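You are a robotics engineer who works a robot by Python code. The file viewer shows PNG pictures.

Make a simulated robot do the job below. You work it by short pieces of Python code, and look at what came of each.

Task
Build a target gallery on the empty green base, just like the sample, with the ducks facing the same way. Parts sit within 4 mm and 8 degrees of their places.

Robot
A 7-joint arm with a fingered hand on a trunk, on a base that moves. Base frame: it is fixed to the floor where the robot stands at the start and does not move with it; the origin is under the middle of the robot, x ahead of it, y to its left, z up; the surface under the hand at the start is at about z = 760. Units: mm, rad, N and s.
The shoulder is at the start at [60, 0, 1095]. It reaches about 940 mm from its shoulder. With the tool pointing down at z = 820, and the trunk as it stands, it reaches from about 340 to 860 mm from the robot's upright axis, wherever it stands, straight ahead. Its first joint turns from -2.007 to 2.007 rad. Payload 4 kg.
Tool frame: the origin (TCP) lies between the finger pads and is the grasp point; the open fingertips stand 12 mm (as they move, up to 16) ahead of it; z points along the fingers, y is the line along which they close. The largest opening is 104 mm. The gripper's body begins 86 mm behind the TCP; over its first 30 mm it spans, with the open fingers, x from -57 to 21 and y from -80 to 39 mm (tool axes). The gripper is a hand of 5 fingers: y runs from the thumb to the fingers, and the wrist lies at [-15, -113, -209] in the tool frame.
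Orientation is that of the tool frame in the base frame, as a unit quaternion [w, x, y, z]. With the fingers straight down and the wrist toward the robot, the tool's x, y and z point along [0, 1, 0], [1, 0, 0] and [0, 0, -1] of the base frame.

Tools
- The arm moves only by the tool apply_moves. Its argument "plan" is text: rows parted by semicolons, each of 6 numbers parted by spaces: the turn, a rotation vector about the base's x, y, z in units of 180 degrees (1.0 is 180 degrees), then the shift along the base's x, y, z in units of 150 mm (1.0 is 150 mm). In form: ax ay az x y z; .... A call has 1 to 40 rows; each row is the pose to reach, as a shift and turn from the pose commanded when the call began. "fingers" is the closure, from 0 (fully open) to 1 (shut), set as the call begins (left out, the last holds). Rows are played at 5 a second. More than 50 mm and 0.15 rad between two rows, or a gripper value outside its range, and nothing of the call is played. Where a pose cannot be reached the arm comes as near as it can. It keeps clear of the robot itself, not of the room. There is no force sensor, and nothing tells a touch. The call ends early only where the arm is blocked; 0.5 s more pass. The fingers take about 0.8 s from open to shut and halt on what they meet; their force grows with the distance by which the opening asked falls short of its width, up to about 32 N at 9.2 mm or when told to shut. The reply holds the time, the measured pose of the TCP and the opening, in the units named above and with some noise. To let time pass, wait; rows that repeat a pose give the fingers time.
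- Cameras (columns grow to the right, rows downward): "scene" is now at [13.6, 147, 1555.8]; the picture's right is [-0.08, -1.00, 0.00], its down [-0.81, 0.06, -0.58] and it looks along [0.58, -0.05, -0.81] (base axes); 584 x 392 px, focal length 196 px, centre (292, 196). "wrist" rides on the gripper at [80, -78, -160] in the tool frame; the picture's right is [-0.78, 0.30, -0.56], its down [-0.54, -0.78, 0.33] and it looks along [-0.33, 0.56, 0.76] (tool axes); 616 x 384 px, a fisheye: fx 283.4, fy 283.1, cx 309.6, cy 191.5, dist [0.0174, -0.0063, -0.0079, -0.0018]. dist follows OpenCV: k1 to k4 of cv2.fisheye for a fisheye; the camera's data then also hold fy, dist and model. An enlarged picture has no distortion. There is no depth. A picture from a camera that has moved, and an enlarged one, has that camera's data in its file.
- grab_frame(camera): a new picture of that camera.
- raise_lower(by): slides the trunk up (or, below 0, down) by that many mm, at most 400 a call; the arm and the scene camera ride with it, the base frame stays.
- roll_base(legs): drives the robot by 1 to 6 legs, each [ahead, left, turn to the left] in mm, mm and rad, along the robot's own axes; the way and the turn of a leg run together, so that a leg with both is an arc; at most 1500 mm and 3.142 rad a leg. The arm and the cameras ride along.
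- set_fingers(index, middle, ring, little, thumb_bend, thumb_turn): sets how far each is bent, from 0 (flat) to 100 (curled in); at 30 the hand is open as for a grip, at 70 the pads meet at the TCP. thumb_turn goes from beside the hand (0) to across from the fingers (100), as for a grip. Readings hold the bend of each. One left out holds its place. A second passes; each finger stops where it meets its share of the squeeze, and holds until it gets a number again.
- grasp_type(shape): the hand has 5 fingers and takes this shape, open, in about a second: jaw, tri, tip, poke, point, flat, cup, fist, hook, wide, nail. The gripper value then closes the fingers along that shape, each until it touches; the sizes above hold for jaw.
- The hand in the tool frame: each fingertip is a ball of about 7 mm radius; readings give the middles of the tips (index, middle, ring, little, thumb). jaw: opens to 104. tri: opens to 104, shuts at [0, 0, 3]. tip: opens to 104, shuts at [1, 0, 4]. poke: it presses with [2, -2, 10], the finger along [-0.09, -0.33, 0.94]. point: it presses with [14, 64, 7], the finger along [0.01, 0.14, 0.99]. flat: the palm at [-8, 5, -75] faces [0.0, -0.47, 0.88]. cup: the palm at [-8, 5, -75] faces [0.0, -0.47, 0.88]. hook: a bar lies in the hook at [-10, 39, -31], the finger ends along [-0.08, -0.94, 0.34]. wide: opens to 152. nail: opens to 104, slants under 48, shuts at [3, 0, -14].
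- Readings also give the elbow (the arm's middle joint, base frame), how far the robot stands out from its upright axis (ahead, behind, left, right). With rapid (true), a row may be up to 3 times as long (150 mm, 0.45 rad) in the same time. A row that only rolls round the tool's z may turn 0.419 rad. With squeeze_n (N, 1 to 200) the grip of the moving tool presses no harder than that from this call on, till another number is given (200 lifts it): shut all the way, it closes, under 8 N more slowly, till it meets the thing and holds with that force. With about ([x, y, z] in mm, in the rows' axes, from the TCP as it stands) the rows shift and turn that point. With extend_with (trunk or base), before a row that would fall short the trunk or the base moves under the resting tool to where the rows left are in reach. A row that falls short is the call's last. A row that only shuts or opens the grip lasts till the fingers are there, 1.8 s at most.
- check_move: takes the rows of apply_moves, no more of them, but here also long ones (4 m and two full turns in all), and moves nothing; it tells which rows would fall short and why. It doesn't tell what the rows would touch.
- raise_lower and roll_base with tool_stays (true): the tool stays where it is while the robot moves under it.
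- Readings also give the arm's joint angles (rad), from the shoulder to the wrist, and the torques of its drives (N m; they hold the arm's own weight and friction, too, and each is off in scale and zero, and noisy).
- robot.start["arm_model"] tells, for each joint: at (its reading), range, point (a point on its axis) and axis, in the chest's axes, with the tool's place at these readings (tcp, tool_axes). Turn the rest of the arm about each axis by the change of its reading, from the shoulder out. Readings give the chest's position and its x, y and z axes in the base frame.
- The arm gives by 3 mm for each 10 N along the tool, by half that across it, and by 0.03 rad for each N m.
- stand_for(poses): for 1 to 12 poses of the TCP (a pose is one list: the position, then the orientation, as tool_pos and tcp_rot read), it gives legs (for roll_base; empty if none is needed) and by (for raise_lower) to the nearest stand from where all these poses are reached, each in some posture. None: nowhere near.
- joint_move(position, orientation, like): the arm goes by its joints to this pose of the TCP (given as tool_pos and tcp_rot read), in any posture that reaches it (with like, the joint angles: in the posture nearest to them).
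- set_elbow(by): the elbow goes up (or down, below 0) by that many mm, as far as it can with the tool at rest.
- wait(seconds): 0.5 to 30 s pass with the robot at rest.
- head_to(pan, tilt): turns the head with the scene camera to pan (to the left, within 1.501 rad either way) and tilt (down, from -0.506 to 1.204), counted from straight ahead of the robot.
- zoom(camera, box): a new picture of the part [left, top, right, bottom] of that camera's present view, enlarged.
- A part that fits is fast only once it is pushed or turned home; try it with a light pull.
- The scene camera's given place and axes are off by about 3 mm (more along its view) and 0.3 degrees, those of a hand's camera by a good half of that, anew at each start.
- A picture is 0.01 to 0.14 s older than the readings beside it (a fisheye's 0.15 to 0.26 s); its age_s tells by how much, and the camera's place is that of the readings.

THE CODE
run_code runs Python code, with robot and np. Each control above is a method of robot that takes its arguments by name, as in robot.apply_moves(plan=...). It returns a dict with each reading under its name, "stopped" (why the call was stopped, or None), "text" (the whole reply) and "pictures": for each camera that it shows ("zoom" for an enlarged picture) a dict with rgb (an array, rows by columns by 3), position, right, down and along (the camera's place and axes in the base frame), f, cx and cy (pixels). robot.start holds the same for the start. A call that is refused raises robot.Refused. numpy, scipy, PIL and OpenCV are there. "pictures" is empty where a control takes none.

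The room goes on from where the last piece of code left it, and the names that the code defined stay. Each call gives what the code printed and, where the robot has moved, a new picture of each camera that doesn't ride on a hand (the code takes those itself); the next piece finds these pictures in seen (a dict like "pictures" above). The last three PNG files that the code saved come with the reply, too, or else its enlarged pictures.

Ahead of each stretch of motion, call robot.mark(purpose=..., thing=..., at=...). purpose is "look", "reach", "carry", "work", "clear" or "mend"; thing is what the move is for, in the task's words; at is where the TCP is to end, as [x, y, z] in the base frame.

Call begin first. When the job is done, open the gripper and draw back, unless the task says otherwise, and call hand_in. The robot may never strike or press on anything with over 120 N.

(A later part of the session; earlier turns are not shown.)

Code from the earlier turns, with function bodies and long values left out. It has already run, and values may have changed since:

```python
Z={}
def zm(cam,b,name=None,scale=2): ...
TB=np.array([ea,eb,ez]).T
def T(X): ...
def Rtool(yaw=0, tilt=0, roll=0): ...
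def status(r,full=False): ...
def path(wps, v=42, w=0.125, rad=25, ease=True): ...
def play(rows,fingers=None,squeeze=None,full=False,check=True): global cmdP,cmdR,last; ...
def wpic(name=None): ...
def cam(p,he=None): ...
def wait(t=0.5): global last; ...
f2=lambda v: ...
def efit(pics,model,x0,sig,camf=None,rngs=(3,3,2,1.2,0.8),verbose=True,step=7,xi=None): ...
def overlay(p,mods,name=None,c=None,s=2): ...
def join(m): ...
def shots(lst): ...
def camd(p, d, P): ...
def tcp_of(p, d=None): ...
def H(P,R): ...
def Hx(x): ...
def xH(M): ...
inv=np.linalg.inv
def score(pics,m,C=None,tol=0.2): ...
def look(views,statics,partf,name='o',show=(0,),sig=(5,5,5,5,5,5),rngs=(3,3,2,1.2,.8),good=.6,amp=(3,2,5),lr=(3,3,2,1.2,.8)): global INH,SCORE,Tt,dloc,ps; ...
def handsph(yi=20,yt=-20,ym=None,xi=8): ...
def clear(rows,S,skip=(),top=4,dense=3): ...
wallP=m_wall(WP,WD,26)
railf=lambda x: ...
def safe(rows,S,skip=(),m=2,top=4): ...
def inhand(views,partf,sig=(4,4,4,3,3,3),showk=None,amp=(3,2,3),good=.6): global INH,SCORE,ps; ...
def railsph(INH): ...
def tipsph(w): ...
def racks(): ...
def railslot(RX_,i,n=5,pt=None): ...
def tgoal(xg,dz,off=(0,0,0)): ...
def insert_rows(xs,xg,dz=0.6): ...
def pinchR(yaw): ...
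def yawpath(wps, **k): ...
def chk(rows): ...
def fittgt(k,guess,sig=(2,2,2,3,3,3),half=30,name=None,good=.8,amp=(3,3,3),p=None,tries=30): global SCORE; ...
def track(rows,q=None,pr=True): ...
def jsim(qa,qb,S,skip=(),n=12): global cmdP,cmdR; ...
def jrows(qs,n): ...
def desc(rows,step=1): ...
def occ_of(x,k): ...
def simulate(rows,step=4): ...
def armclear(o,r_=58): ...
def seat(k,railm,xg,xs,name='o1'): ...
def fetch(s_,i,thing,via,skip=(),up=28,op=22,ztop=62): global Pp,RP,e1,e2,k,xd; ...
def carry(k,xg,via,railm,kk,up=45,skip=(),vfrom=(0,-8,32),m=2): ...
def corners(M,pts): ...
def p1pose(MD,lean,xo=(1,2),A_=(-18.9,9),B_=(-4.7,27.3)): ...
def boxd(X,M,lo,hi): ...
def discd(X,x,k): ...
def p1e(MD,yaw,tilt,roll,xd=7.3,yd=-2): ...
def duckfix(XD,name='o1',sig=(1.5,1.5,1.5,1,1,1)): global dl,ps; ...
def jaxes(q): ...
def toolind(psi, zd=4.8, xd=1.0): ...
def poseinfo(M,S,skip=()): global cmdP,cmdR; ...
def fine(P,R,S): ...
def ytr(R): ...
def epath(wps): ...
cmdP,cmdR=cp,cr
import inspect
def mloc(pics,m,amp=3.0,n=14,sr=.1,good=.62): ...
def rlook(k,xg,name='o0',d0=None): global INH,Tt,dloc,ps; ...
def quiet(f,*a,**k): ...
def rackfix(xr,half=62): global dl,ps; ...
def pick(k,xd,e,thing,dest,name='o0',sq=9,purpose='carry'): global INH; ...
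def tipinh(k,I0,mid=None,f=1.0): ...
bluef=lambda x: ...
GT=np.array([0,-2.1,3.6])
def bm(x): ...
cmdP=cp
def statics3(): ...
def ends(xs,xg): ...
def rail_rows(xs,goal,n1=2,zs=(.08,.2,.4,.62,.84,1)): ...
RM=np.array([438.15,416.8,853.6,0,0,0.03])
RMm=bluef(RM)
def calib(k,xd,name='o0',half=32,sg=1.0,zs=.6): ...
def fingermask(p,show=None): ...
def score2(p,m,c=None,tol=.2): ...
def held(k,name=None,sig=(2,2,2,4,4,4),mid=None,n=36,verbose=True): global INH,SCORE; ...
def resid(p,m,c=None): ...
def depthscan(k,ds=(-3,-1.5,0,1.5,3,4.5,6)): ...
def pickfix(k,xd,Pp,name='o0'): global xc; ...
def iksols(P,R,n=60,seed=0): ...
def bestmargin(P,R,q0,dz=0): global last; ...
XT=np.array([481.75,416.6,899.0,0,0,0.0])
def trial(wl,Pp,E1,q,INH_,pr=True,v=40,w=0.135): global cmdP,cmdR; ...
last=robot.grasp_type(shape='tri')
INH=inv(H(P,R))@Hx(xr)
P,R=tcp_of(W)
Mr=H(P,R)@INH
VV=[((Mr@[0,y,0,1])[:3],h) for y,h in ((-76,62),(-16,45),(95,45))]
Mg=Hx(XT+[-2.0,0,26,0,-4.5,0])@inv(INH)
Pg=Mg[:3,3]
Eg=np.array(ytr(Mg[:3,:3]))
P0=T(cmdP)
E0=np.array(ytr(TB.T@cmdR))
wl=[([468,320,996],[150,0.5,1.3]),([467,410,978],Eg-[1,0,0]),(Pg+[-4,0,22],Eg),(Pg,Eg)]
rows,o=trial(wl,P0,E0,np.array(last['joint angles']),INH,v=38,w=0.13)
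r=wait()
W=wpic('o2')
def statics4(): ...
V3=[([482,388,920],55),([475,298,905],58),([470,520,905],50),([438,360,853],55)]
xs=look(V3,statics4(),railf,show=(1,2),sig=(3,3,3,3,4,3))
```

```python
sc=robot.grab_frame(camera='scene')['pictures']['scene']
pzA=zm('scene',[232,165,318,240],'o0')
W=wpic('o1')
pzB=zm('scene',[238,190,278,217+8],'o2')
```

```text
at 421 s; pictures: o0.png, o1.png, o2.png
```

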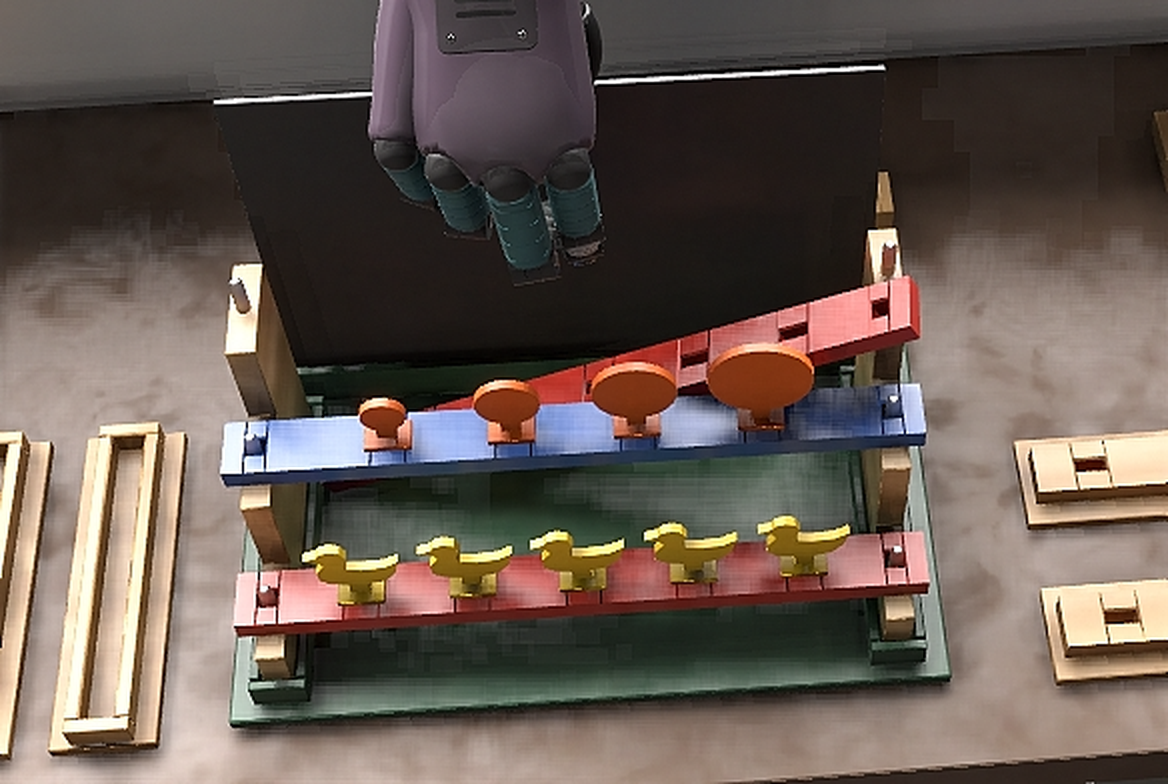

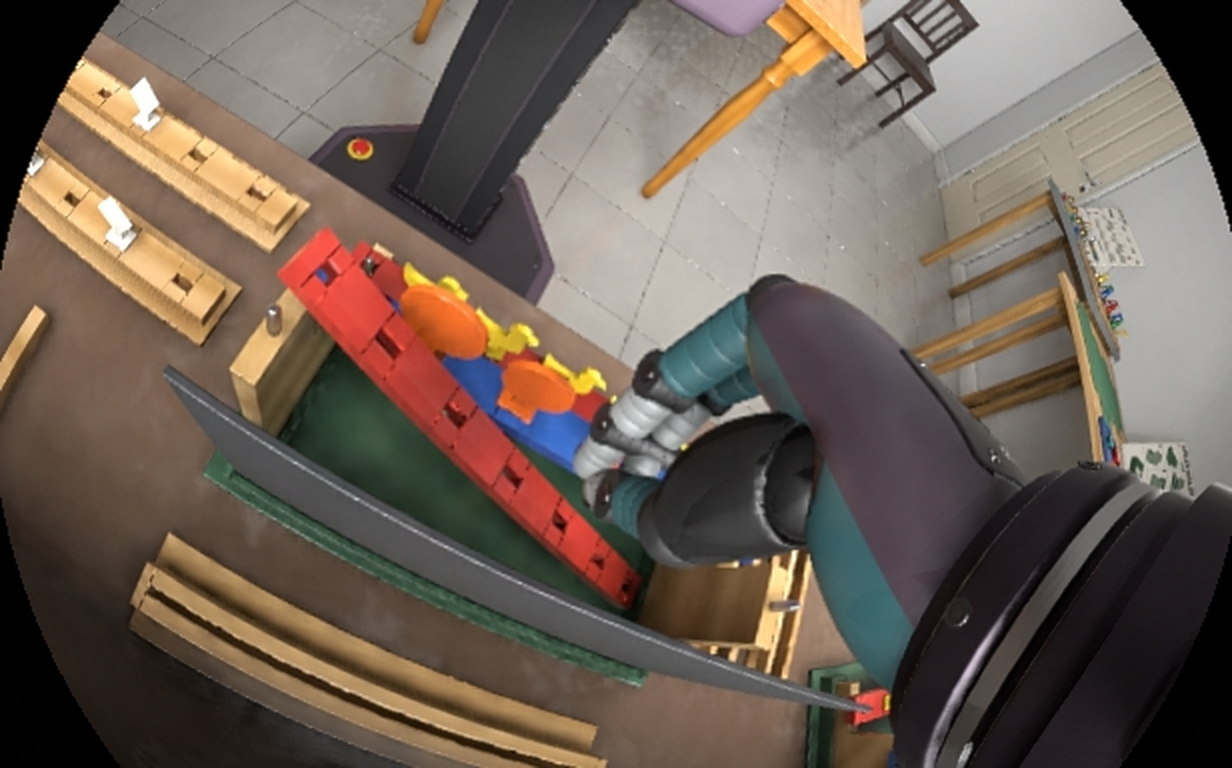

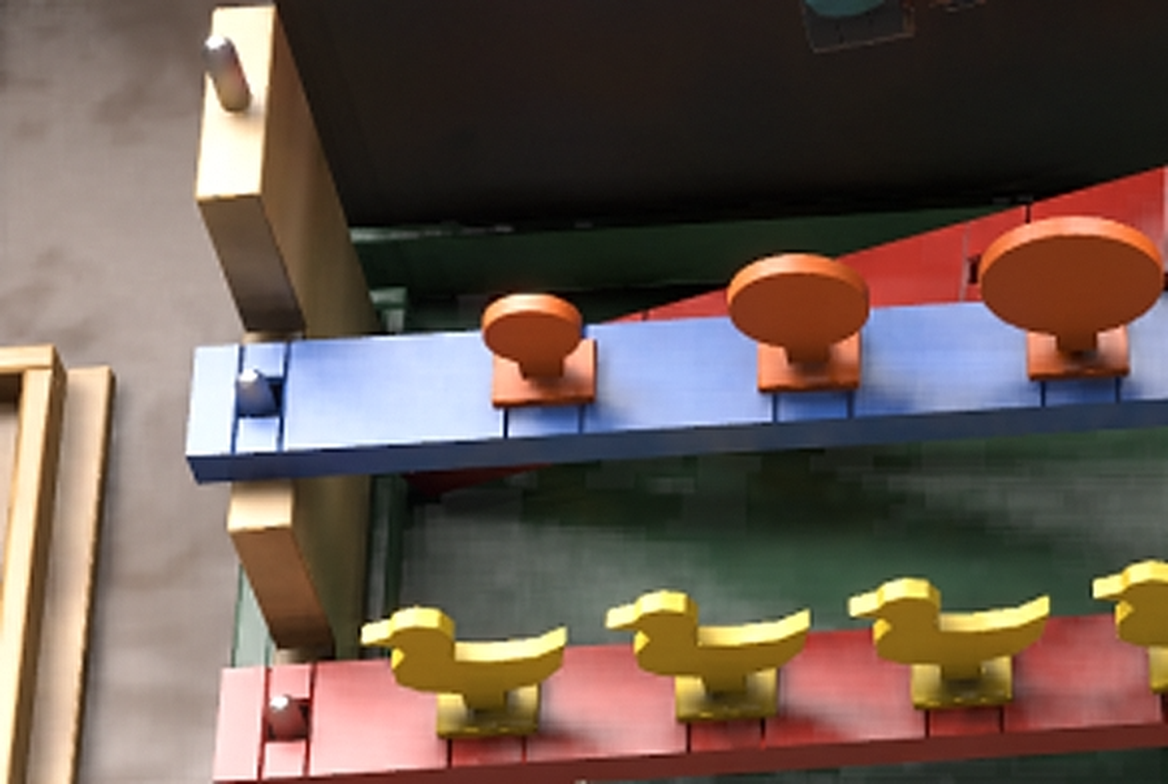

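```python
ps=shots([([465,305,885],58),([470,390,845],55),([485,500,790],40),([438,365,860],55),([520,300,860],70)])
Z['fr']=ps
P,R=tcp_of(ps[0])
c0=cam(ps[0]);
# rough guess from picks in the first picture and the scene
XF=np.array([470,404,836,-27.5,0,-5.0])
ENVr=lambda x:railf(x)
def joint(x): return join([railf(x[:6])])
st=statics4()
for i in (0,1,2): overlay(ps[i],[(st[0],st[1]),railf(XF)],'o%d'%i)
```

```text
at 421 s; pictures: o0.png, o1.png, o2.png
```

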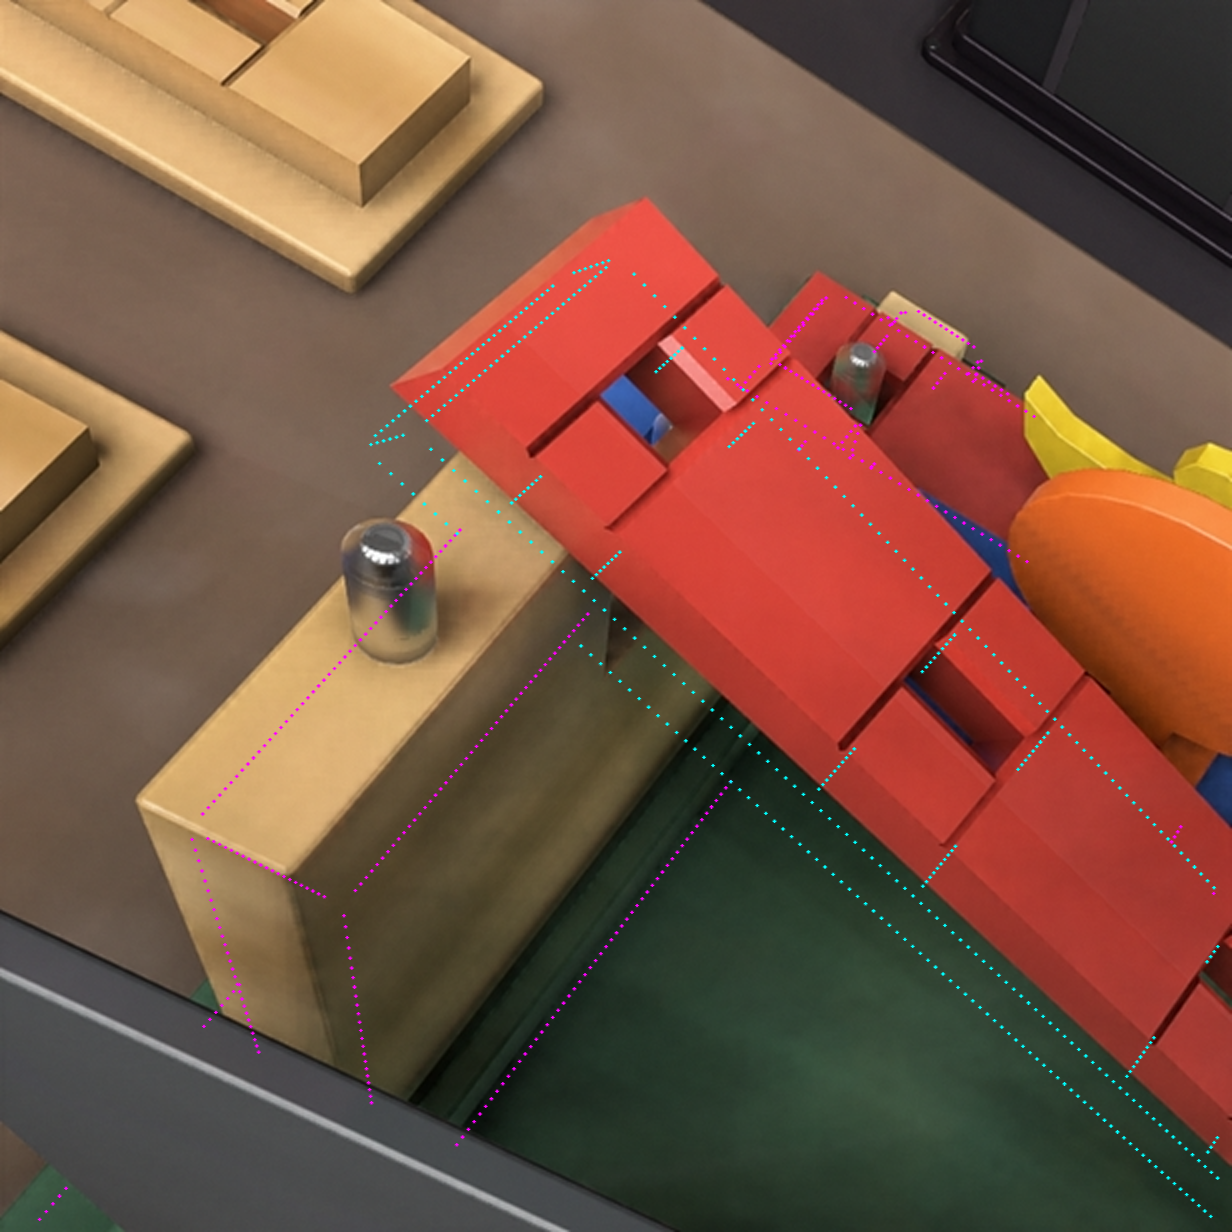

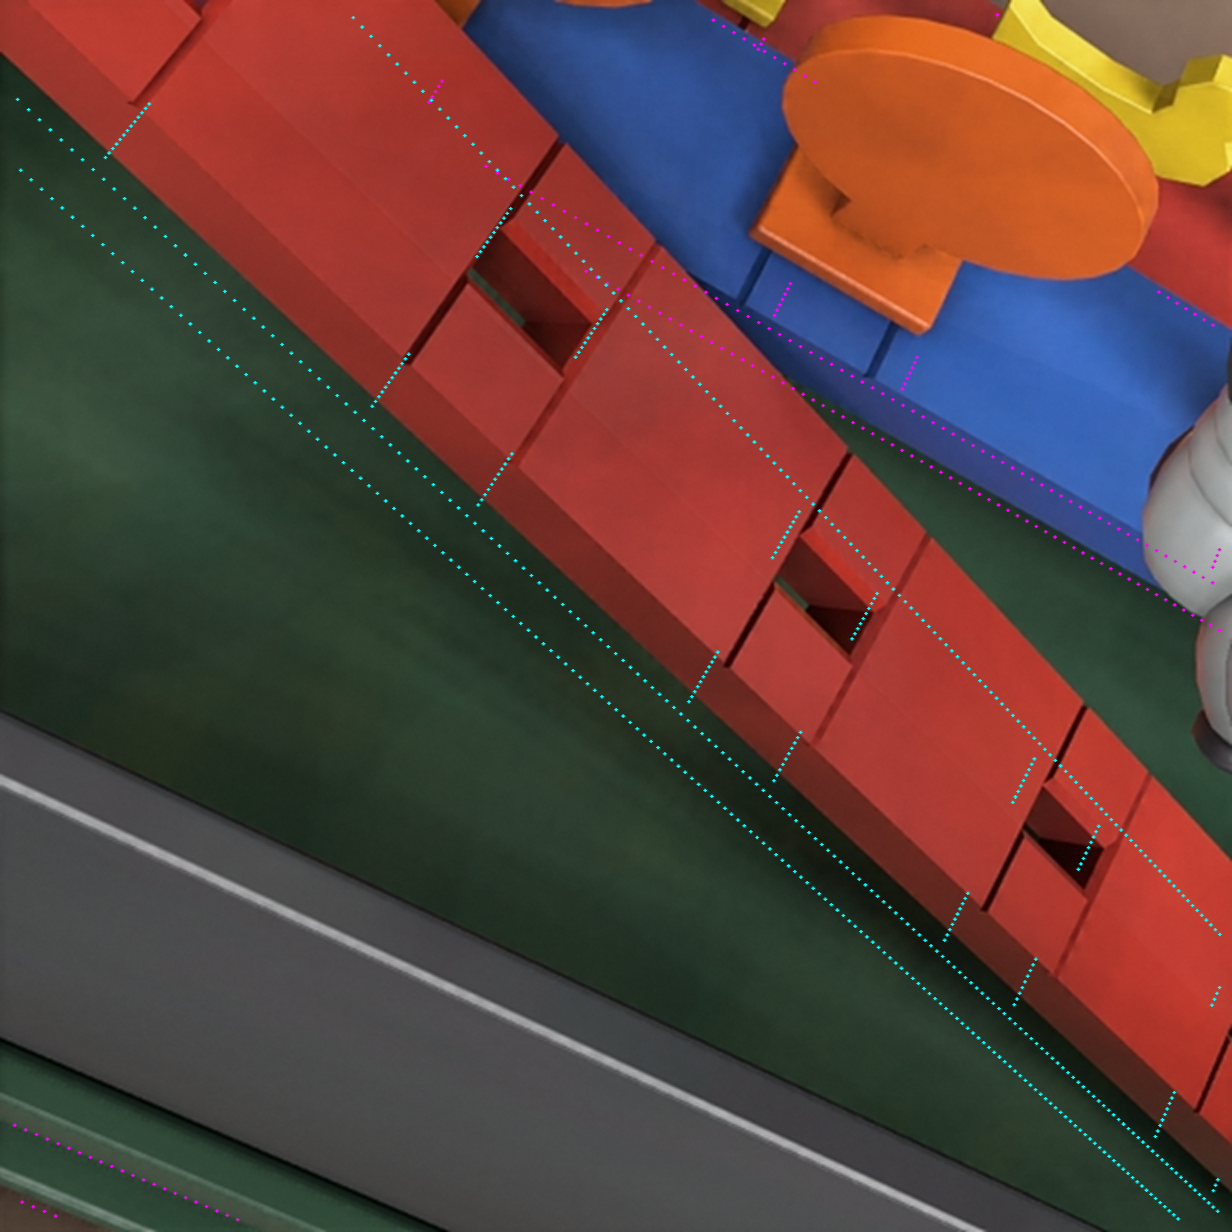

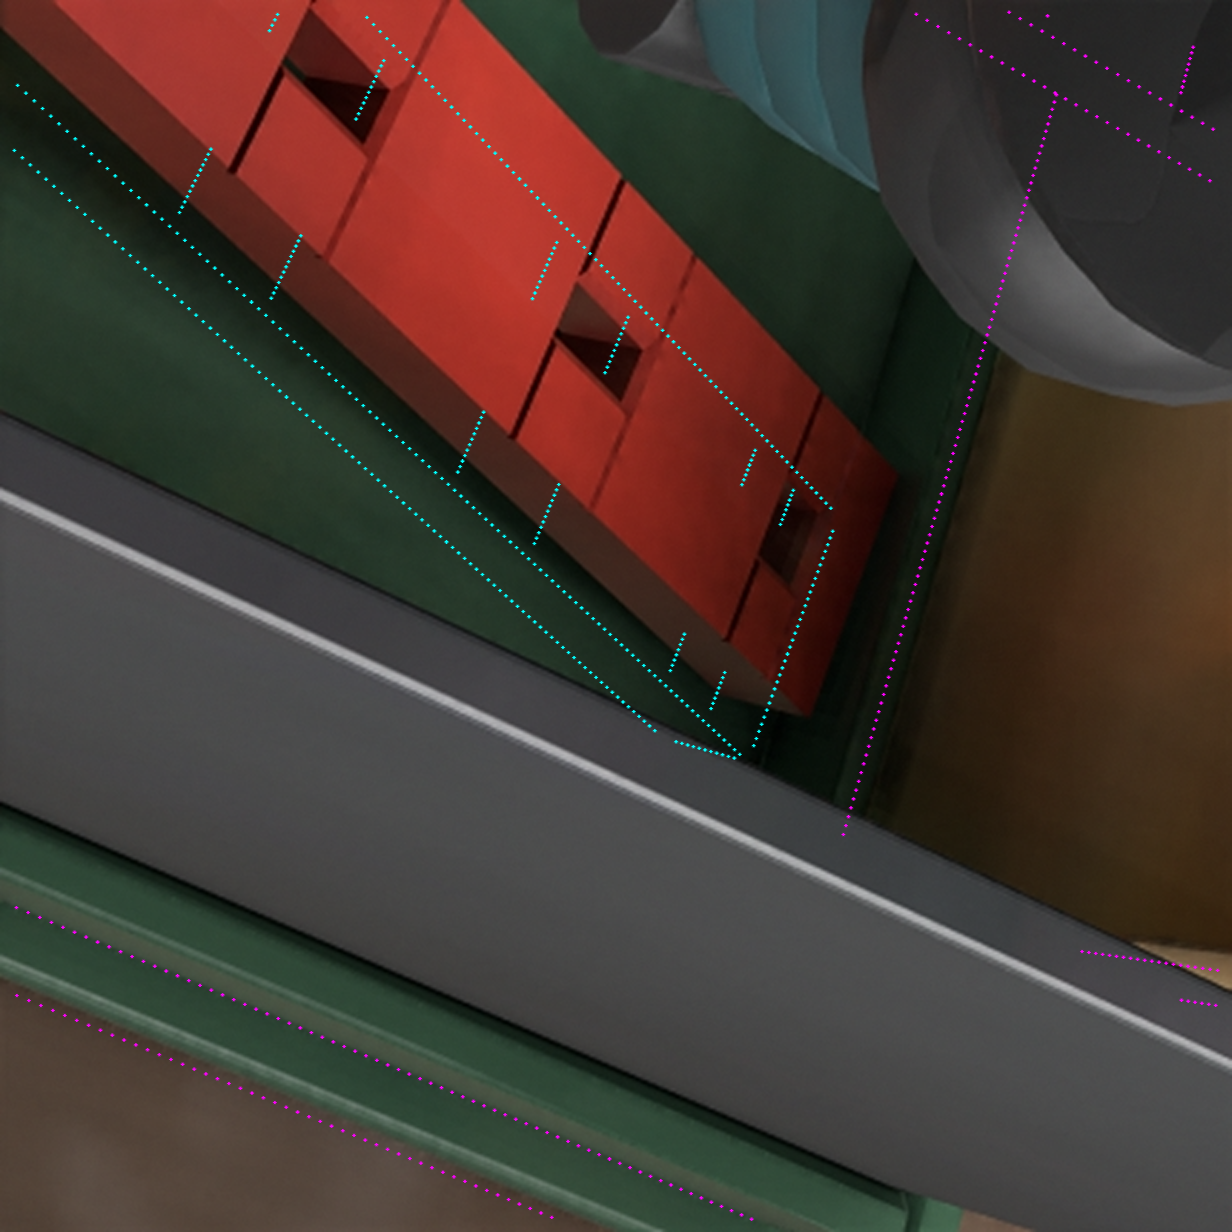

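```python
XF=np.array([465,405,840,-27.5,0,-5.0])
rb=railf(XF)[1]
d=mloc(ps,(st[0],st[1]+rb),amp=6,n=30,sr=.25,good=.6);dloc=d
pk=shots([([420,190,778],60)]);dk=mloc(pk,(racks()[0],racks()[1]+rb),amp=6,n=30,sr=.25,good=.6)
C=[camd(p,dloc,P) for p in ps]
best=None;rs=np.random.RandomState(0)
for i in range(40):
    xi=XF+rs.uniform(-1,1,6)*[4,4,4,1.5,3,1.5]*(i>0)
    x,sd=efit(ps[:3],railf,XF,[8,8,8,4,6,4],lambda x,k:C[k],rngs=(4,3,2,1.2,.8),xi=xi,verbose=False);s=score(ps[:3],railf(x),C)
    if best is None or s>best[0]: best=(s,x)
    if s>.7: break
XF=best[1];print(best[0],f2(XF))
MF=Hx(XF)
for nm,q in dict(lowtop=[0,141.2,0],lowbot=[0,141.2,-9.8],hightop=[0,-141.2,0],highbot=[0,-141.2,-9.8]).items(): print(nm,(MF@np.r_[q,1])[:3])
for i in (0,1): overlay(ps[i],[(st[0],st[1]),railf(XF)],'o%d'%i,C[i])
overlay(pzA,[(st[0],st[1]),railf(XF)],'o2')
```

```text
loc score 0.56 try 1 fit n,med mm: [(207, 0.06), (109, 0.11), (160, 0.17), (115, 0.11), (184, 0.1)]
 loc corr [-0.36, 4.75, -0.96, -0.65, -0.48, 0.13] true tcp [479.9 418.7 927.1] true-cmd [ 1.6  2.  -0.3] rot [-0.54, -0.18, -0.12]
 loc score 0.78 try 0 fit n,med mm: [(1256, 0.15)]
 loc corr [3.39, -1.11, -2.95, 0.08, 1.24, -0.11] true tcp [483.6 412.8 925.1] true-cmd [ 5.4 -3.8 -2.3] rot [0.19, 1.54, -0.36]
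0.9535783365570599 [466.2, 408.09, 841.0, -27.64, -0.83, -4.81]
lowtop [478.1 532.7 775.7]
lowbot [478.  528.2 767. ]
hightop [454.3 283.5 906.3]
highbot [454.3 278.9 897.7]
at 421 s; pictures: o0.png, o1.png, o2.png
```

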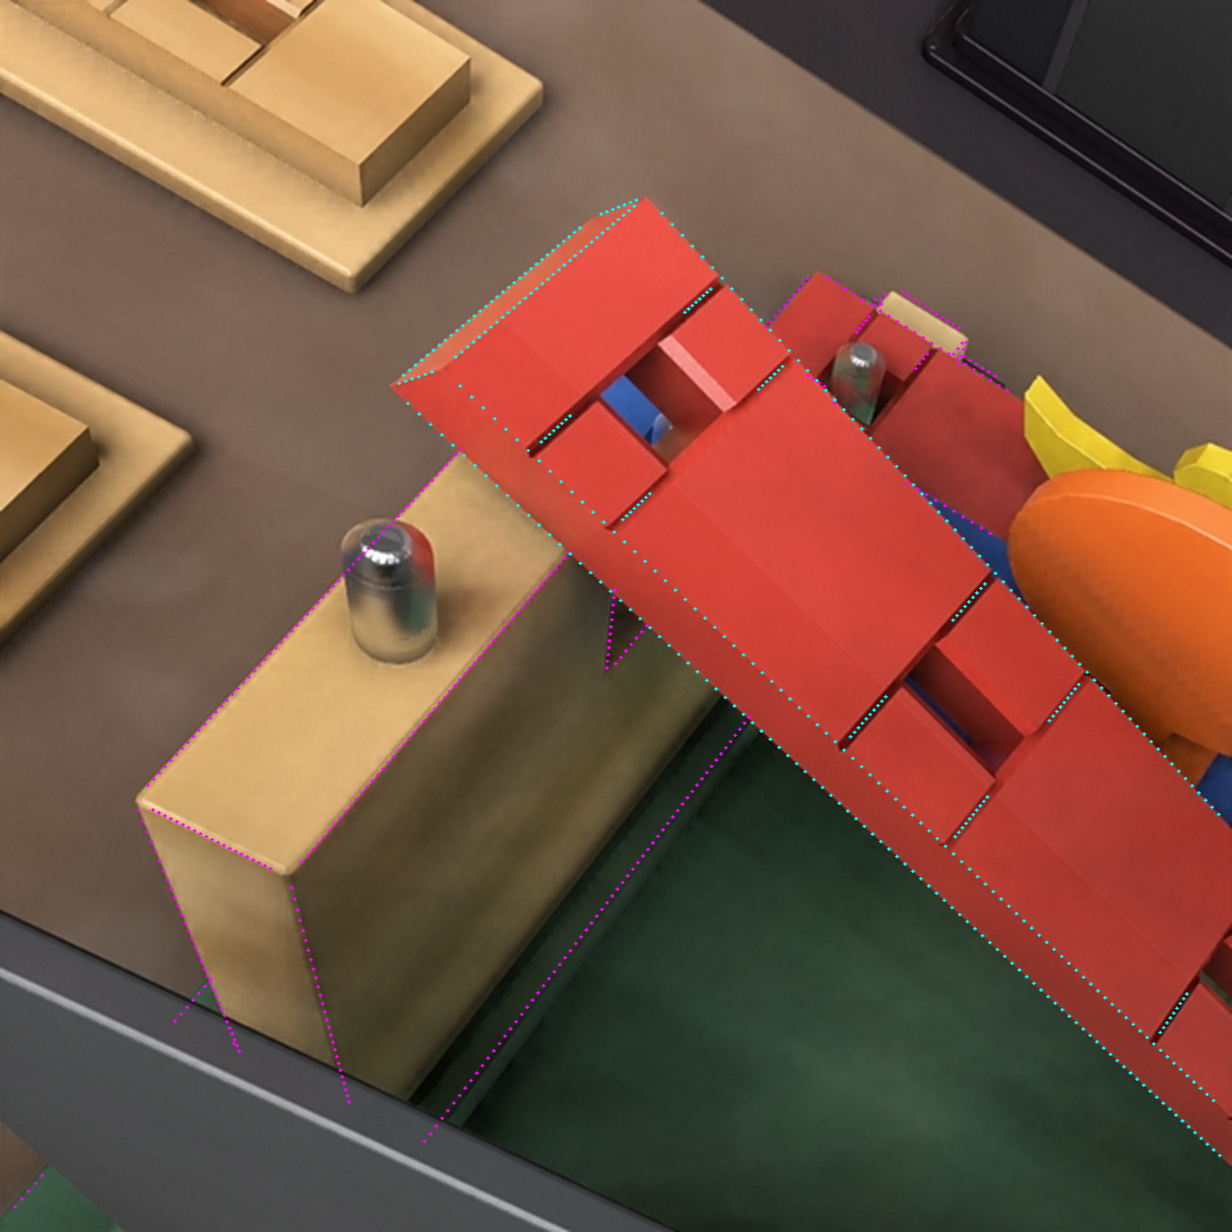

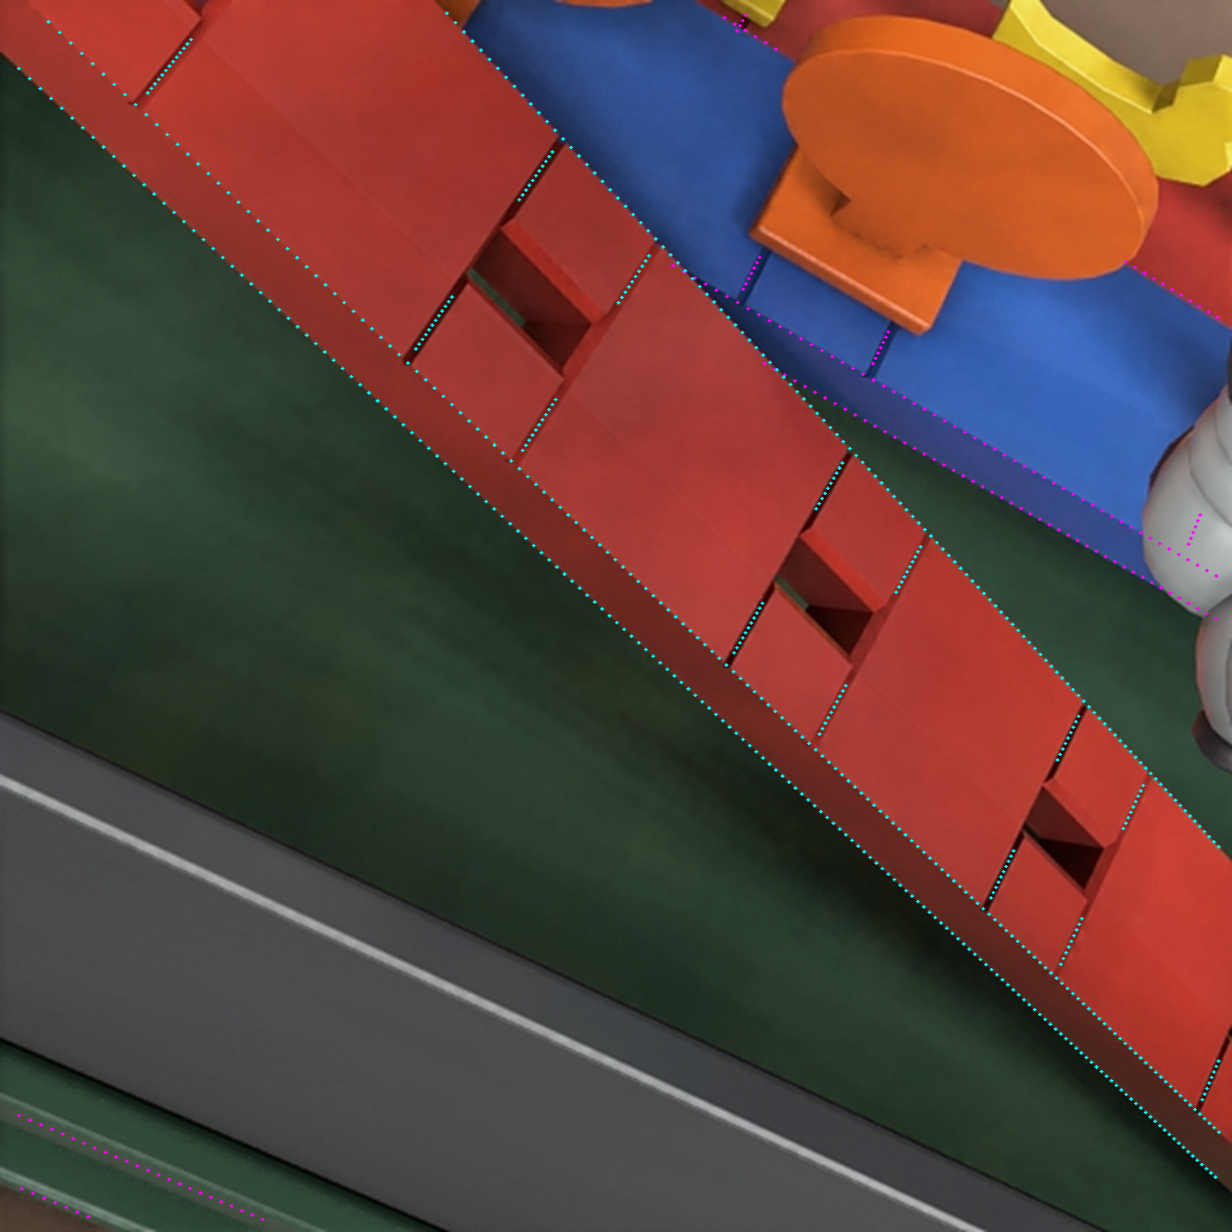

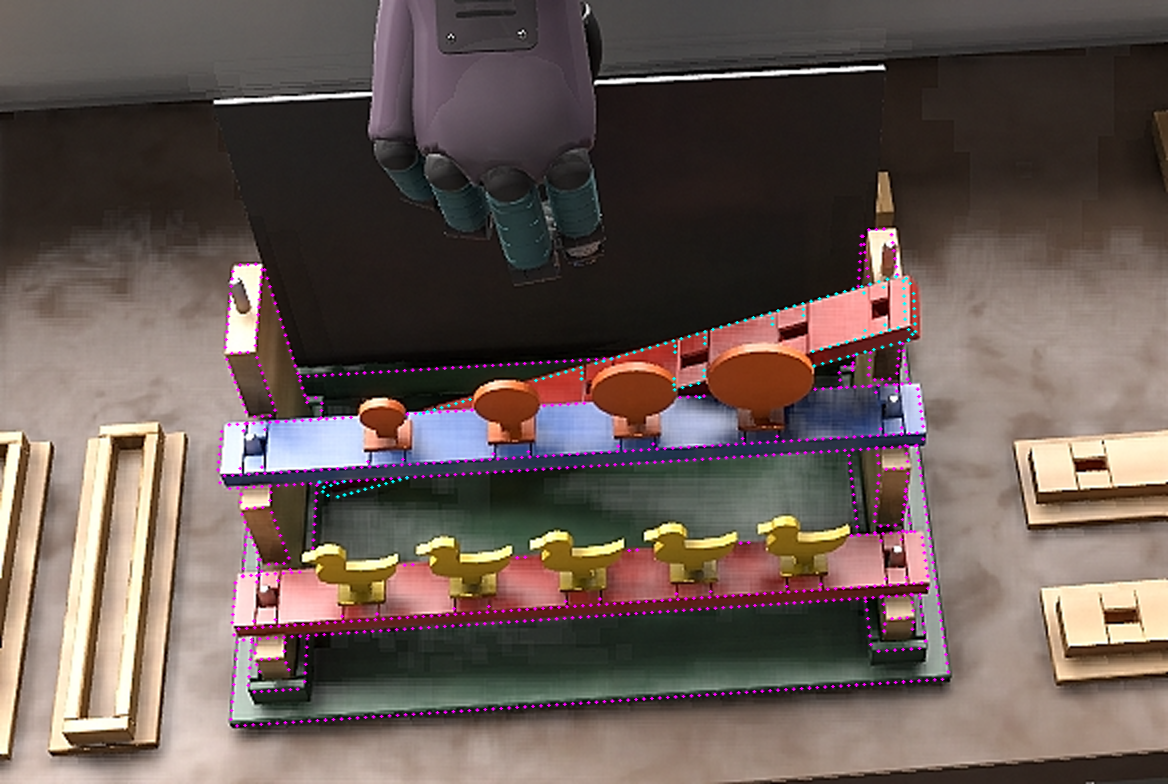

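```python
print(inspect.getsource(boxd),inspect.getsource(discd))
def capd(X,p,q,r):
    p=np.array(p,float);q=np.array(q,float);t=np.clip((X-p)@(q-p)/((q-p)@(q-p)),0,1);return np.linalg.norm(X-p-t[:,None]*(q-p),axis=1)-r
I4=np.eye(4)
def fineG(X,rad,tags=None,top=6):
    d_=dict(stepR=boxd(X,I4,[459.7,282.5,770],[503.6,294.3,889.3]),stepR2=boxd(X,I4,[416,282.5,770],[460,294.3,843.9]),stepL=boxd(X,I4,[459.7,538.6,770],[503.6,550.4,889.3]),
      pinR=capd(X,[481.7,288.4,889],[481.7,288.4,902.5],3),pinL=capd(X,[481.7,544.5,889],[481.7,544.5,902.5],3),pinR2=capd(X,[437.9,288.4,844],[437.9,288.4,857],3),
      wall=boxd(X,Hx([521.9,416,770,0,1.7,0]),[0,-130,0],[3,130,190]),blue=boxd(X,Hx(RM),[-12.1,-141.2,-9.8],[12.1,141.2,0]),floor=boxd(X,I4,[350,270,760],[540,565,767.3]))
    for i,k_ in enumerate(('c1','c2','c3','c4')): d_[k_]=discd(X,railslot(RM,i,4,50.0),k_)
    o={}
    for n_,d in d_.items():
        j=(d-rad).argmin();o[n_]=(round(float(d[j]-rad[j]),1),None if tags is None else tags[j].round().astype(int).tolist())
    return sorted(o.items(),key=lambda kv:kv[1][0])[:top]
def dense_hand(yi,yt,ym):
    return handsph(yi,yt,ym,8.5)
def gripR(yr,extra=-10,depth=5.0,tilt=-1.3):
    Rt=TB.T@Rtool(0,tilt,1.5+extra);return H(np.array([0,yr,-depth])-Rt@GT,Rt)
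for yr in (-106,-109,-112,-115):
  for extra in (0,-10):
    M=MF@gripR(yr,extra)
    for nm,S in (('open',dense_hand(22,-24,22)),('shut',dense_hand(16,-20,16))):
        print(yr,extra,nm,fineG(S[:,:3]@M[:3,:3].T+M[:3,3],S[:,3],S[:,:3],4))
print(M[:3,3],ytr(M[:3,:3]));print(wallP[1])
```

```text
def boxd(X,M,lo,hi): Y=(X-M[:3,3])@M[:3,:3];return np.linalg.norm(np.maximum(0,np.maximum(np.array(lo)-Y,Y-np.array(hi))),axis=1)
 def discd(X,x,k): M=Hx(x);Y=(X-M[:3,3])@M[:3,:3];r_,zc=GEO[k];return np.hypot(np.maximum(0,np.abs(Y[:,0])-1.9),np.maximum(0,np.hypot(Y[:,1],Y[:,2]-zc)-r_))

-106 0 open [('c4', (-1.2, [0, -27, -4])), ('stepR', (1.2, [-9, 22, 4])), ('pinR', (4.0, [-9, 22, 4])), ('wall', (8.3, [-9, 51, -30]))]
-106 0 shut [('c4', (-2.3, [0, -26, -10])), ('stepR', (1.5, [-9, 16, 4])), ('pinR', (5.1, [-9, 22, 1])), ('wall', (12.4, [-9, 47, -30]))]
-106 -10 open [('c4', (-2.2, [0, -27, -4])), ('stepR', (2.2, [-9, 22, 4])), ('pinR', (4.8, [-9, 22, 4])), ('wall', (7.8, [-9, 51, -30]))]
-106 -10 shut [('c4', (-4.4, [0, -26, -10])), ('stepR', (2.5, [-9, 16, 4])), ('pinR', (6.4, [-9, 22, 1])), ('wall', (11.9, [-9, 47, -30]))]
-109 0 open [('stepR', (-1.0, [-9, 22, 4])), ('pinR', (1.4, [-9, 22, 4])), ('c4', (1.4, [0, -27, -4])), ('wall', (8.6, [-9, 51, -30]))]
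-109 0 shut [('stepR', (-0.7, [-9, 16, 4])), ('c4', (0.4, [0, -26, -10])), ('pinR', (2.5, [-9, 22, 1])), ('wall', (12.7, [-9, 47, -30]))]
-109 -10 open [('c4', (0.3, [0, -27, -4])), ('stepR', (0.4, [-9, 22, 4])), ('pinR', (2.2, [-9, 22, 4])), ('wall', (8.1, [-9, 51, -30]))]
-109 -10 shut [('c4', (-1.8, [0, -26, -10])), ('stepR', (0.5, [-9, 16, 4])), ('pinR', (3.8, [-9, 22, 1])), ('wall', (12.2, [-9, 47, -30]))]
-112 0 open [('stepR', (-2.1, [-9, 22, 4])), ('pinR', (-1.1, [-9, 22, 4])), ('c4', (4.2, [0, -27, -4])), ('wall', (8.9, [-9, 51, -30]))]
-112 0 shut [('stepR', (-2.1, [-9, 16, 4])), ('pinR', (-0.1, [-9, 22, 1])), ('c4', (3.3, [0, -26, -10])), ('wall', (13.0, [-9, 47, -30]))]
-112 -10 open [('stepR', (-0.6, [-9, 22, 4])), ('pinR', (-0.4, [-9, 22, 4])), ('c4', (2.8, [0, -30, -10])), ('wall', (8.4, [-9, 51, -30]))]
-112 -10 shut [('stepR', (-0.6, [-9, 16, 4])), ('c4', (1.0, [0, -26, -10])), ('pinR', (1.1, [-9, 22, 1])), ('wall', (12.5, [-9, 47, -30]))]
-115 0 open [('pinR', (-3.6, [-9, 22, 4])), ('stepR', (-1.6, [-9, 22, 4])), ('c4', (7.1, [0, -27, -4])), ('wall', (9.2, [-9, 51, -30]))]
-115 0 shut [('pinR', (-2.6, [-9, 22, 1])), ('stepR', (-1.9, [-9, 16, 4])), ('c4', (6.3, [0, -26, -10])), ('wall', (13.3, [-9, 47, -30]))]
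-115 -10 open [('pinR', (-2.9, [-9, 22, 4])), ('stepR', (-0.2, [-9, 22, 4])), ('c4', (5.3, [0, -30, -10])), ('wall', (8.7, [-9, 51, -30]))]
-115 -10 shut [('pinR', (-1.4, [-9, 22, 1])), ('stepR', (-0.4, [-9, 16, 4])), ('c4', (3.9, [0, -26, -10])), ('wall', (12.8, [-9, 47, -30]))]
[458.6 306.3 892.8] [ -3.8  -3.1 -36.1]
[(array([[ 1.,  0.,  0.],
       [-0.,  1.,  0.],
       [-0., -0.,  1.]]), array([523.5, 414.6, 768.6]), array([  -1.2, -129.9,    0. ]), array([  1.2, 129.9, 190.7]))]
at 421 s; pictures: none, as the robot has not moved
```

```python
GT2=np.array([0.3,-1.7,3.4])
def gripP(yr,rel,depth=5.3,tilt=-1.5):
    Rt=TB.T@Rtool(0,tilt,rel);return H(np.array([0,yr,-depth])-Rt@GT2,Rt)
for yr in (-109,-112,-115):
  for rel in (28,20,12):
    M=MF@gripP(yr,rel)
    for nm,S in (('open',tipsph(33)),('shut',tipsph(21))):
        print(yr,rel,nm,fineG(S[:,:3]@M[:3,:3].T+M[:3,3],S[:,3],S[:,:3],4))
GR=gripP(-112,22);MP=MF@GR;Pp=MP[:3,3];Ep=np.array(ytr(MP[:3,:3]));print(Pp,Ep)
P0=T(cmdP);E0=np.array(ytr(TB.T@cmdR));E0[0]+=360*(E0[0]<0)
Ph=np.array([449,302,955.])
wps=epath([(P0,E0),([472,415,985],E0-[5,0,0]),([462,360,1003],[90,0,0]),(Ph+[0,0,30],Ep+[12,0,0]),(Ph,Ep)])
rows=path(wps,v=42,w=0.14,rad=30);clear(rows,handsph(5,-5,5),top=5);o=simulate(rows);armclear(o);print(len(rows),np.round(o[::3],2),np.abs(np.diff(o,axis=0)).max());chk(rows)
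poseinfo(H(Ph,MP[:3,:3]),handsph(59,-60,59))
```

```text
-109 28 open [('c4', (3.5, [0, -24, 3])), ('stepR', (6.2, [0, 28, 0])), ('pinR', (9.2, [0, 24, 4])), ('wall', (21.1, [3, 39, -17]))]
-109 28 shut [('c4', (4.0, [0, -18, 3])), ('stepR', (6.5, [0, 22, 0])), ('pinR', (9.1, [1, 27, -5])), ('wall', (23.5, [8, 37, -33]))]
-109 20 open [('c4', (3.5, [0, -24, 3])), ('stepR', (6.1, [0, 24, 4])), ('pinR', (9.1, [0, 24, 4])), ('wall', (20.9, [3, 39, -17]))]
-109 20 shut [('c4', (3.5, [0, -20, -4])), ('stepR', (6.5, [0, 18, 4])), ('pinR', (9.7, [0, 22, 0])), ('wall', (23.0, [8, 37, -33]))]
-109 12 open [('c4', (3.0, [0, -26, -4])), ('stepR', (6.1, [0, 24, 4])), ('pinR', (9.0, [0, 24, 4])), ('wall', (20.6, [8, 39, -33]))]
-109 12 shut [('c4', (2.6, [0, -20, -4])), ('stepR', (6.4, [0, 18, 4])), ('pinR', (10.2, [0, 18, 4])), ('wall', (22.5, [8, 37, -33]))]
-112 28 open [('stepR', (3.6, [0, 24, 4])), ('c4', (6.3, [0, -24, 3])), ('pinR', (6.5, [0, 24, 4])), ('wall', (21.4, [3, 39, -17]))]
-112 28 shut [('stepR', (3.9, [0, 18, 4])), ('pinR', (6.5, [1, 27, -5])), ('c4', (6.7, [0, -18, 3])), ('wall', (23.8, [8, 37, -33]))]
-112 20 open [('stepR', (3.5, [0, 24, 4])), ('c4', (6.3, [0, -24, 3])), ('pinR', (6.4, [0, 24, 4])), ('wall', (21.2, [3, 39, -17]))]
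-112 20 shut [('stepR', (3.9, [0, 18, 4])), ('c4', (6.5, [0, -20, -4])), ('pinR', (7.1, [0, 22, 0])), ('wall', (23.3, [8, 37, -33]))]
-112 12 open [('stepR', (3.4, [0, 24, 4])), ('c4', (5.8, [0, -26, -4])), ('pinR', (6.3, [0, 24, 4])), ('wall', (20.9, [8, 39, -33]))]
-112 12 shut [('stepR', (3.8, [0, 18, 4])), ('c4', (5.5, [0, -20, -4])), ('pinR', (7.6, [0, 22, 0])), ('wall', (22.8, [8, 37, -33]))]
-115 28 open [('stepR', (1.0, [0, 24, 4])), ('pinR', (3.8, [0, 24, 4])), ('c4', (9.2, [0, -24, 3])), ('wall', (21.7, [3, 39, -17]))]
-115 28 shut [('stepR', (1.3, [0, 18, 4])), ('pinR', (3.8, [1, 27, -5])), ('c4', (9.6, [0, -18, 3])), ('wall', (24.0, [8, 37, -33]))]
-115 20 open [('stepR', (0.9, [0, 24, 4])), ('pinR', (3.7, [0, 24, 4])), ('c4', (9.1, [0, -24, 3])), ('wall', (21.5, [3, 39, -17]))]
-115 20 shut [('stepR', (1.3, [0, 18, 4])), ('pinR', (4.5, [0, 22, 0])), ('c4', (9.4, [0, -20, -4])), ('wall', (23.6, [8, 37, -33]))]
-115 12 open [('stepR', (0.8, [0, 24, 4])), ('pinR', (3.7, [0, 24, 4])), ('c4', (8.7, [0, -26, -4])), ('wall', (21.2, [8, 39, -33]))]
-115 12 shut [('stepR', (1.2, [0, 18, 4])), ('pinR', (5.0, [0, 22, 0])), ('c4', (8.5, [0, -20, -4])), ('wall', (23.1, [8, 37, -33]))]
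[458.2 306.7 891.6] [-3.7 -3.3 -5.6]
 clearance [('wall', (16.9, 0.0, [0, -24, -39])), ('C2', (38.5, 0.0, [8, 10, 0])), ('C1', (42.0, 0.0, [-9, 18, -3])), ('C3', (42.7, 25.7, [8, 5, 4])), ('pinR', (45.8, 25.7, [-9, 5, 4]))]
   min [-1.11, 0.17, -0.92, 1.14, -0.67, 0.04, -2.21] max [0.94, 1.23, 1.28, 2.22, -0.05, 1.82, 0.73] end [-1.11, 0.4, -0.92, 2.22, -0.37, 0.04, 0.73]
   arm clearance (118, 'sill') joint margin [0.85, 0.49, 1.28, 0.43, 2.2, 0.18, 0.79]
26 [[ 0.2  1.2  1.2  1.1 -0.7  1.8 -2.2]
 [ 0.3  1.1  1.3  1.2 -0.5  1.7 -2. ]
 [ 0.5  1.1  1.3  1.4 -0.4  1.5 -1.7]
 [ 0.7  1.   1.3  1.5 -0.3  1.2 -1.4]
 [ 0.8  0.9  1.3  1.7 -0.2  0.9 -1.2]
 [ 0.9  0.7  1.2  1.9 -0.2  0.6 -0.9]
 [ 0.9  0.4  1.1  2.1 -0.1  0.3 -0.6]
 [ 0.1  0.2  0.3  2.2 -0.2  0.1 -0. ]
 [-1.1  0.3 -0.9  2.2 -0.4  0.   0.7]] 0.6695248928968993
26 rows: would fall short: row 25, 26 (row 25: joint 6, 7 at its end (1 is at the shoulder); short by 4.0 mm and 2.199 rad; another posture of the arm reaches the last pose; with extend_with the robot looks for a place from which the rows are in reach)
 clearance [('wall', (3.6, 0.0, [-9, 66, -6])), ('pinR', (47.1, 0.0, [-9, 59, 4])), ('sideRt', (58.2, 0.0, [8, 59, 4])), ('C3', (58.7, 0.0, [0, -60, 3])), ('C2', (91.5, 0.0, [0, -60, 3]))]
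at 421 s; pictures: scene
```

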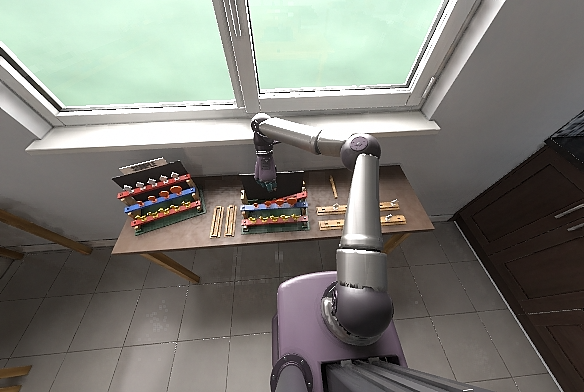

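```python
GR=gripP(-110.5,22);MP=MF@GR;Pp=MP[:3,3];Ep=np.array(ytr(MP[:3,:3]));print(Pp,Ep)
Ph=np.array([443,305,942.])
for via in ([[458,408,948],[458,360,950]],[[458,400,948],[458,330,950]],[[458,412,945],[458,400,945]]):
    wps=epath([(P0,E0),(via[0],E0-[15,0,0]),(via[1],[90,0,0]),(Ph,Ep)])
    rows=path(wps,v=42,w=0.14,rad=30);clear(rows,handsph(5,-5,5),top=5);o=simulate(rows);armclear(o);print(len(rows),np.round(o[::4],2),np.abs(np.diff(o,axis=0)).max());chk(rows)
poseinfo(H(Ph,MP[:3,:3]),handsph(59,-60,59))
```

```text
[458.4 308.1 890.9] [-3.7 -3.3 -5.6]
 clearance [('wall', (16.1, 0.0, [0, -24, -39])), ('C3', (28.1, 22.7, [8, 5, 4])), ('C2', (34.7, 0.0, [8, 10, 0])), ('pinR', (37.4, 24.7, [-9, 18, -3])), ('C1', (38.1, 0.0, [-9, 18, -3]))]
   min [-1.12, 0.28, -0.92, 1.17, -0.67, -0.07, -2.19] max [0.85, 1.25, 1.25, 2.24, 0.69, 1.77, -0.29] end [-1.12, 0.44, -0.92, 2.24, 0.69, -0.01, -0.29]
   arm clearance (111, 'sill') joint margin [0.84, 0.6, 1.31, 0.41, 2.17, 0.24, 0.82]
25 [[ 0.2  1.2  1.2  1.2 -0.7  1.8 -2.2]
 [ 0.4  1.2  1.2  1.4 -0.5  1.5 -1.8]
 [ 0.6  1.1  1.2  1.6 -0.4  1.1 -1.4]
 [ 0.8  0.9  1.2  1.8 -0.3  0.7 -1.1]
 [ 0.8  0.6  1.   2.1 -0.2  0.2 -0.7]
 [-0.   0.3  0.2  2.2  0.1 -0.1 -0.3]
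 [-1.1  0.4 -0.9  2.2  0.7 -0.  -0.3]] 0.45414564008352953
25 rows: would fall short: row 24, 25 (row 24: joint 6, 7 at its end (1 is at the shoulder); short by 2.0 mm and 2.112 rad; another posture of the arm reaches the last pose; with extend_with the robot looks for a place from which the rows are in reach)
 clearance [('wall', (16.1, 0.0, [0, -24, -39])), ('C3', (28.3, 23.7, [8, 5, 4])), ('C2', (34.7, 0.0, [8, 10, 0])), ('pinR', (37.2, 22.7, [-9, 11, 1])), ('C1', (38.1, 0.0, [-9, 18, -3]))]
   min [-1.12, 0.28, -0.92, 1.17, -0.67, -0.07, -2.19] max [0.92, 1.25, 1.25, 2.25, 0.74, 1.77, -0.34] end [-1.12, 0.44, -0.92, 2.24, 0.74, -0.01, -0.34]
   arm clearance (111, 'sill') joint margin [0.84, 0.59, 1.31, 0.41, 2.12, 0.24, 0.81]
25 [[ 0.2  1.2  1.2  1.2 -0.7  1.8 -2.2]
 [ 0.5  1.2  1.2  1.4 -0.5  1.5 -1.8]
 [ 0.7  1.1  1.2  1.6 -0.4  1.1 -1.5]
 [ 0.9  0.9  1.2  1.8 -0.3  0.7 -1.2]
 [ 0.9  0.6  1.1  2.1 -0.2  0.2 -0.8]
 [ 0.1  0.3  0.2  2.2  0.2 -0.1 -0.4]
 [-1.1  0.4 -0.9  2.2  0.7 -0.  -0.3]] 0.4771660247508277
25 rows: would fall short: row 24, 25 (row 24: joint 6, 7 at its end (1 is at the shoulder); short by 2.0 mm and 2.112 rad; another posture of the arm reaches the last pose; with extend_with the robot looks for a place from which the rows are in reach)
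 clearance [('wall', (16.0, 0.0, [0, -24, -39])), ('C3', (27.6, 23.0, [8, 5, 4])), ('C2', (34.5, 0.0, [8, 10, 0])), ('pinR', (37.4, 24.7, [-9, 18, -3])), ('C1', (37.9, 0.0, [-9, 18, -3]))]
   min [-1.12, 0.29, -0.92, 1.17, -0.67, -0.07, -2.19] max [0.75, 1.25, 1.25, 2.24, 0.64, 1.77, -0.24] end [-1.12, 0.44, -0.92, 2.24, 0.64, -0.01, -0.24]
   arm clearance (111, 'sill') joint margin [0.84, 0.6, 1.32, 0.41, 2.2, 0.24, 0.82]
25 [[ 0.2  1.2  1.2  1.2 -0.7  1.8 -2.2]
 [ 0.4  1.2  1.2  1.4 -0.5  1.5 -1.8]
 [ 0.6  1.1  1.2  1.6 -0.4  1.1 -1.4]
 [ 0.7  0.9  1.2  1.8 -0.3  0.6 -1. ]
 [ 0.7  0.6  1.   2.1 -0.2  0.2 -0.6]
 [-0.1  0.3  0.1  2.2  0.1 -0.1 -0.3]
 [-1.1  0.4 -0.9  2.2  0.6 -0.  -0.2]] 0.4159850597341052
25 rows: would fall short: row 24, 25 (row 24: joint 6, 7 at its end (1 is at the shoulder); short by 3.0 mm and 2.112 rad; another posture of the arm reaches the last pose; with extend_with the robot looks for a place from which the rows are in reach)
 clearance [('wall', (8.2, 0.0, [-9, 66, -6])), ('pinR', (32.8, 0.0, [-9, 59, 4])), ('sideRt', (45.8, 0.0, [-9, 59, 4])), ('C3', (54.9, 0.0, [0, -60, 3])), ('D4', (84.7, 0.0, [0, -60, 3]))]
at 421 s; pictures: scene
```

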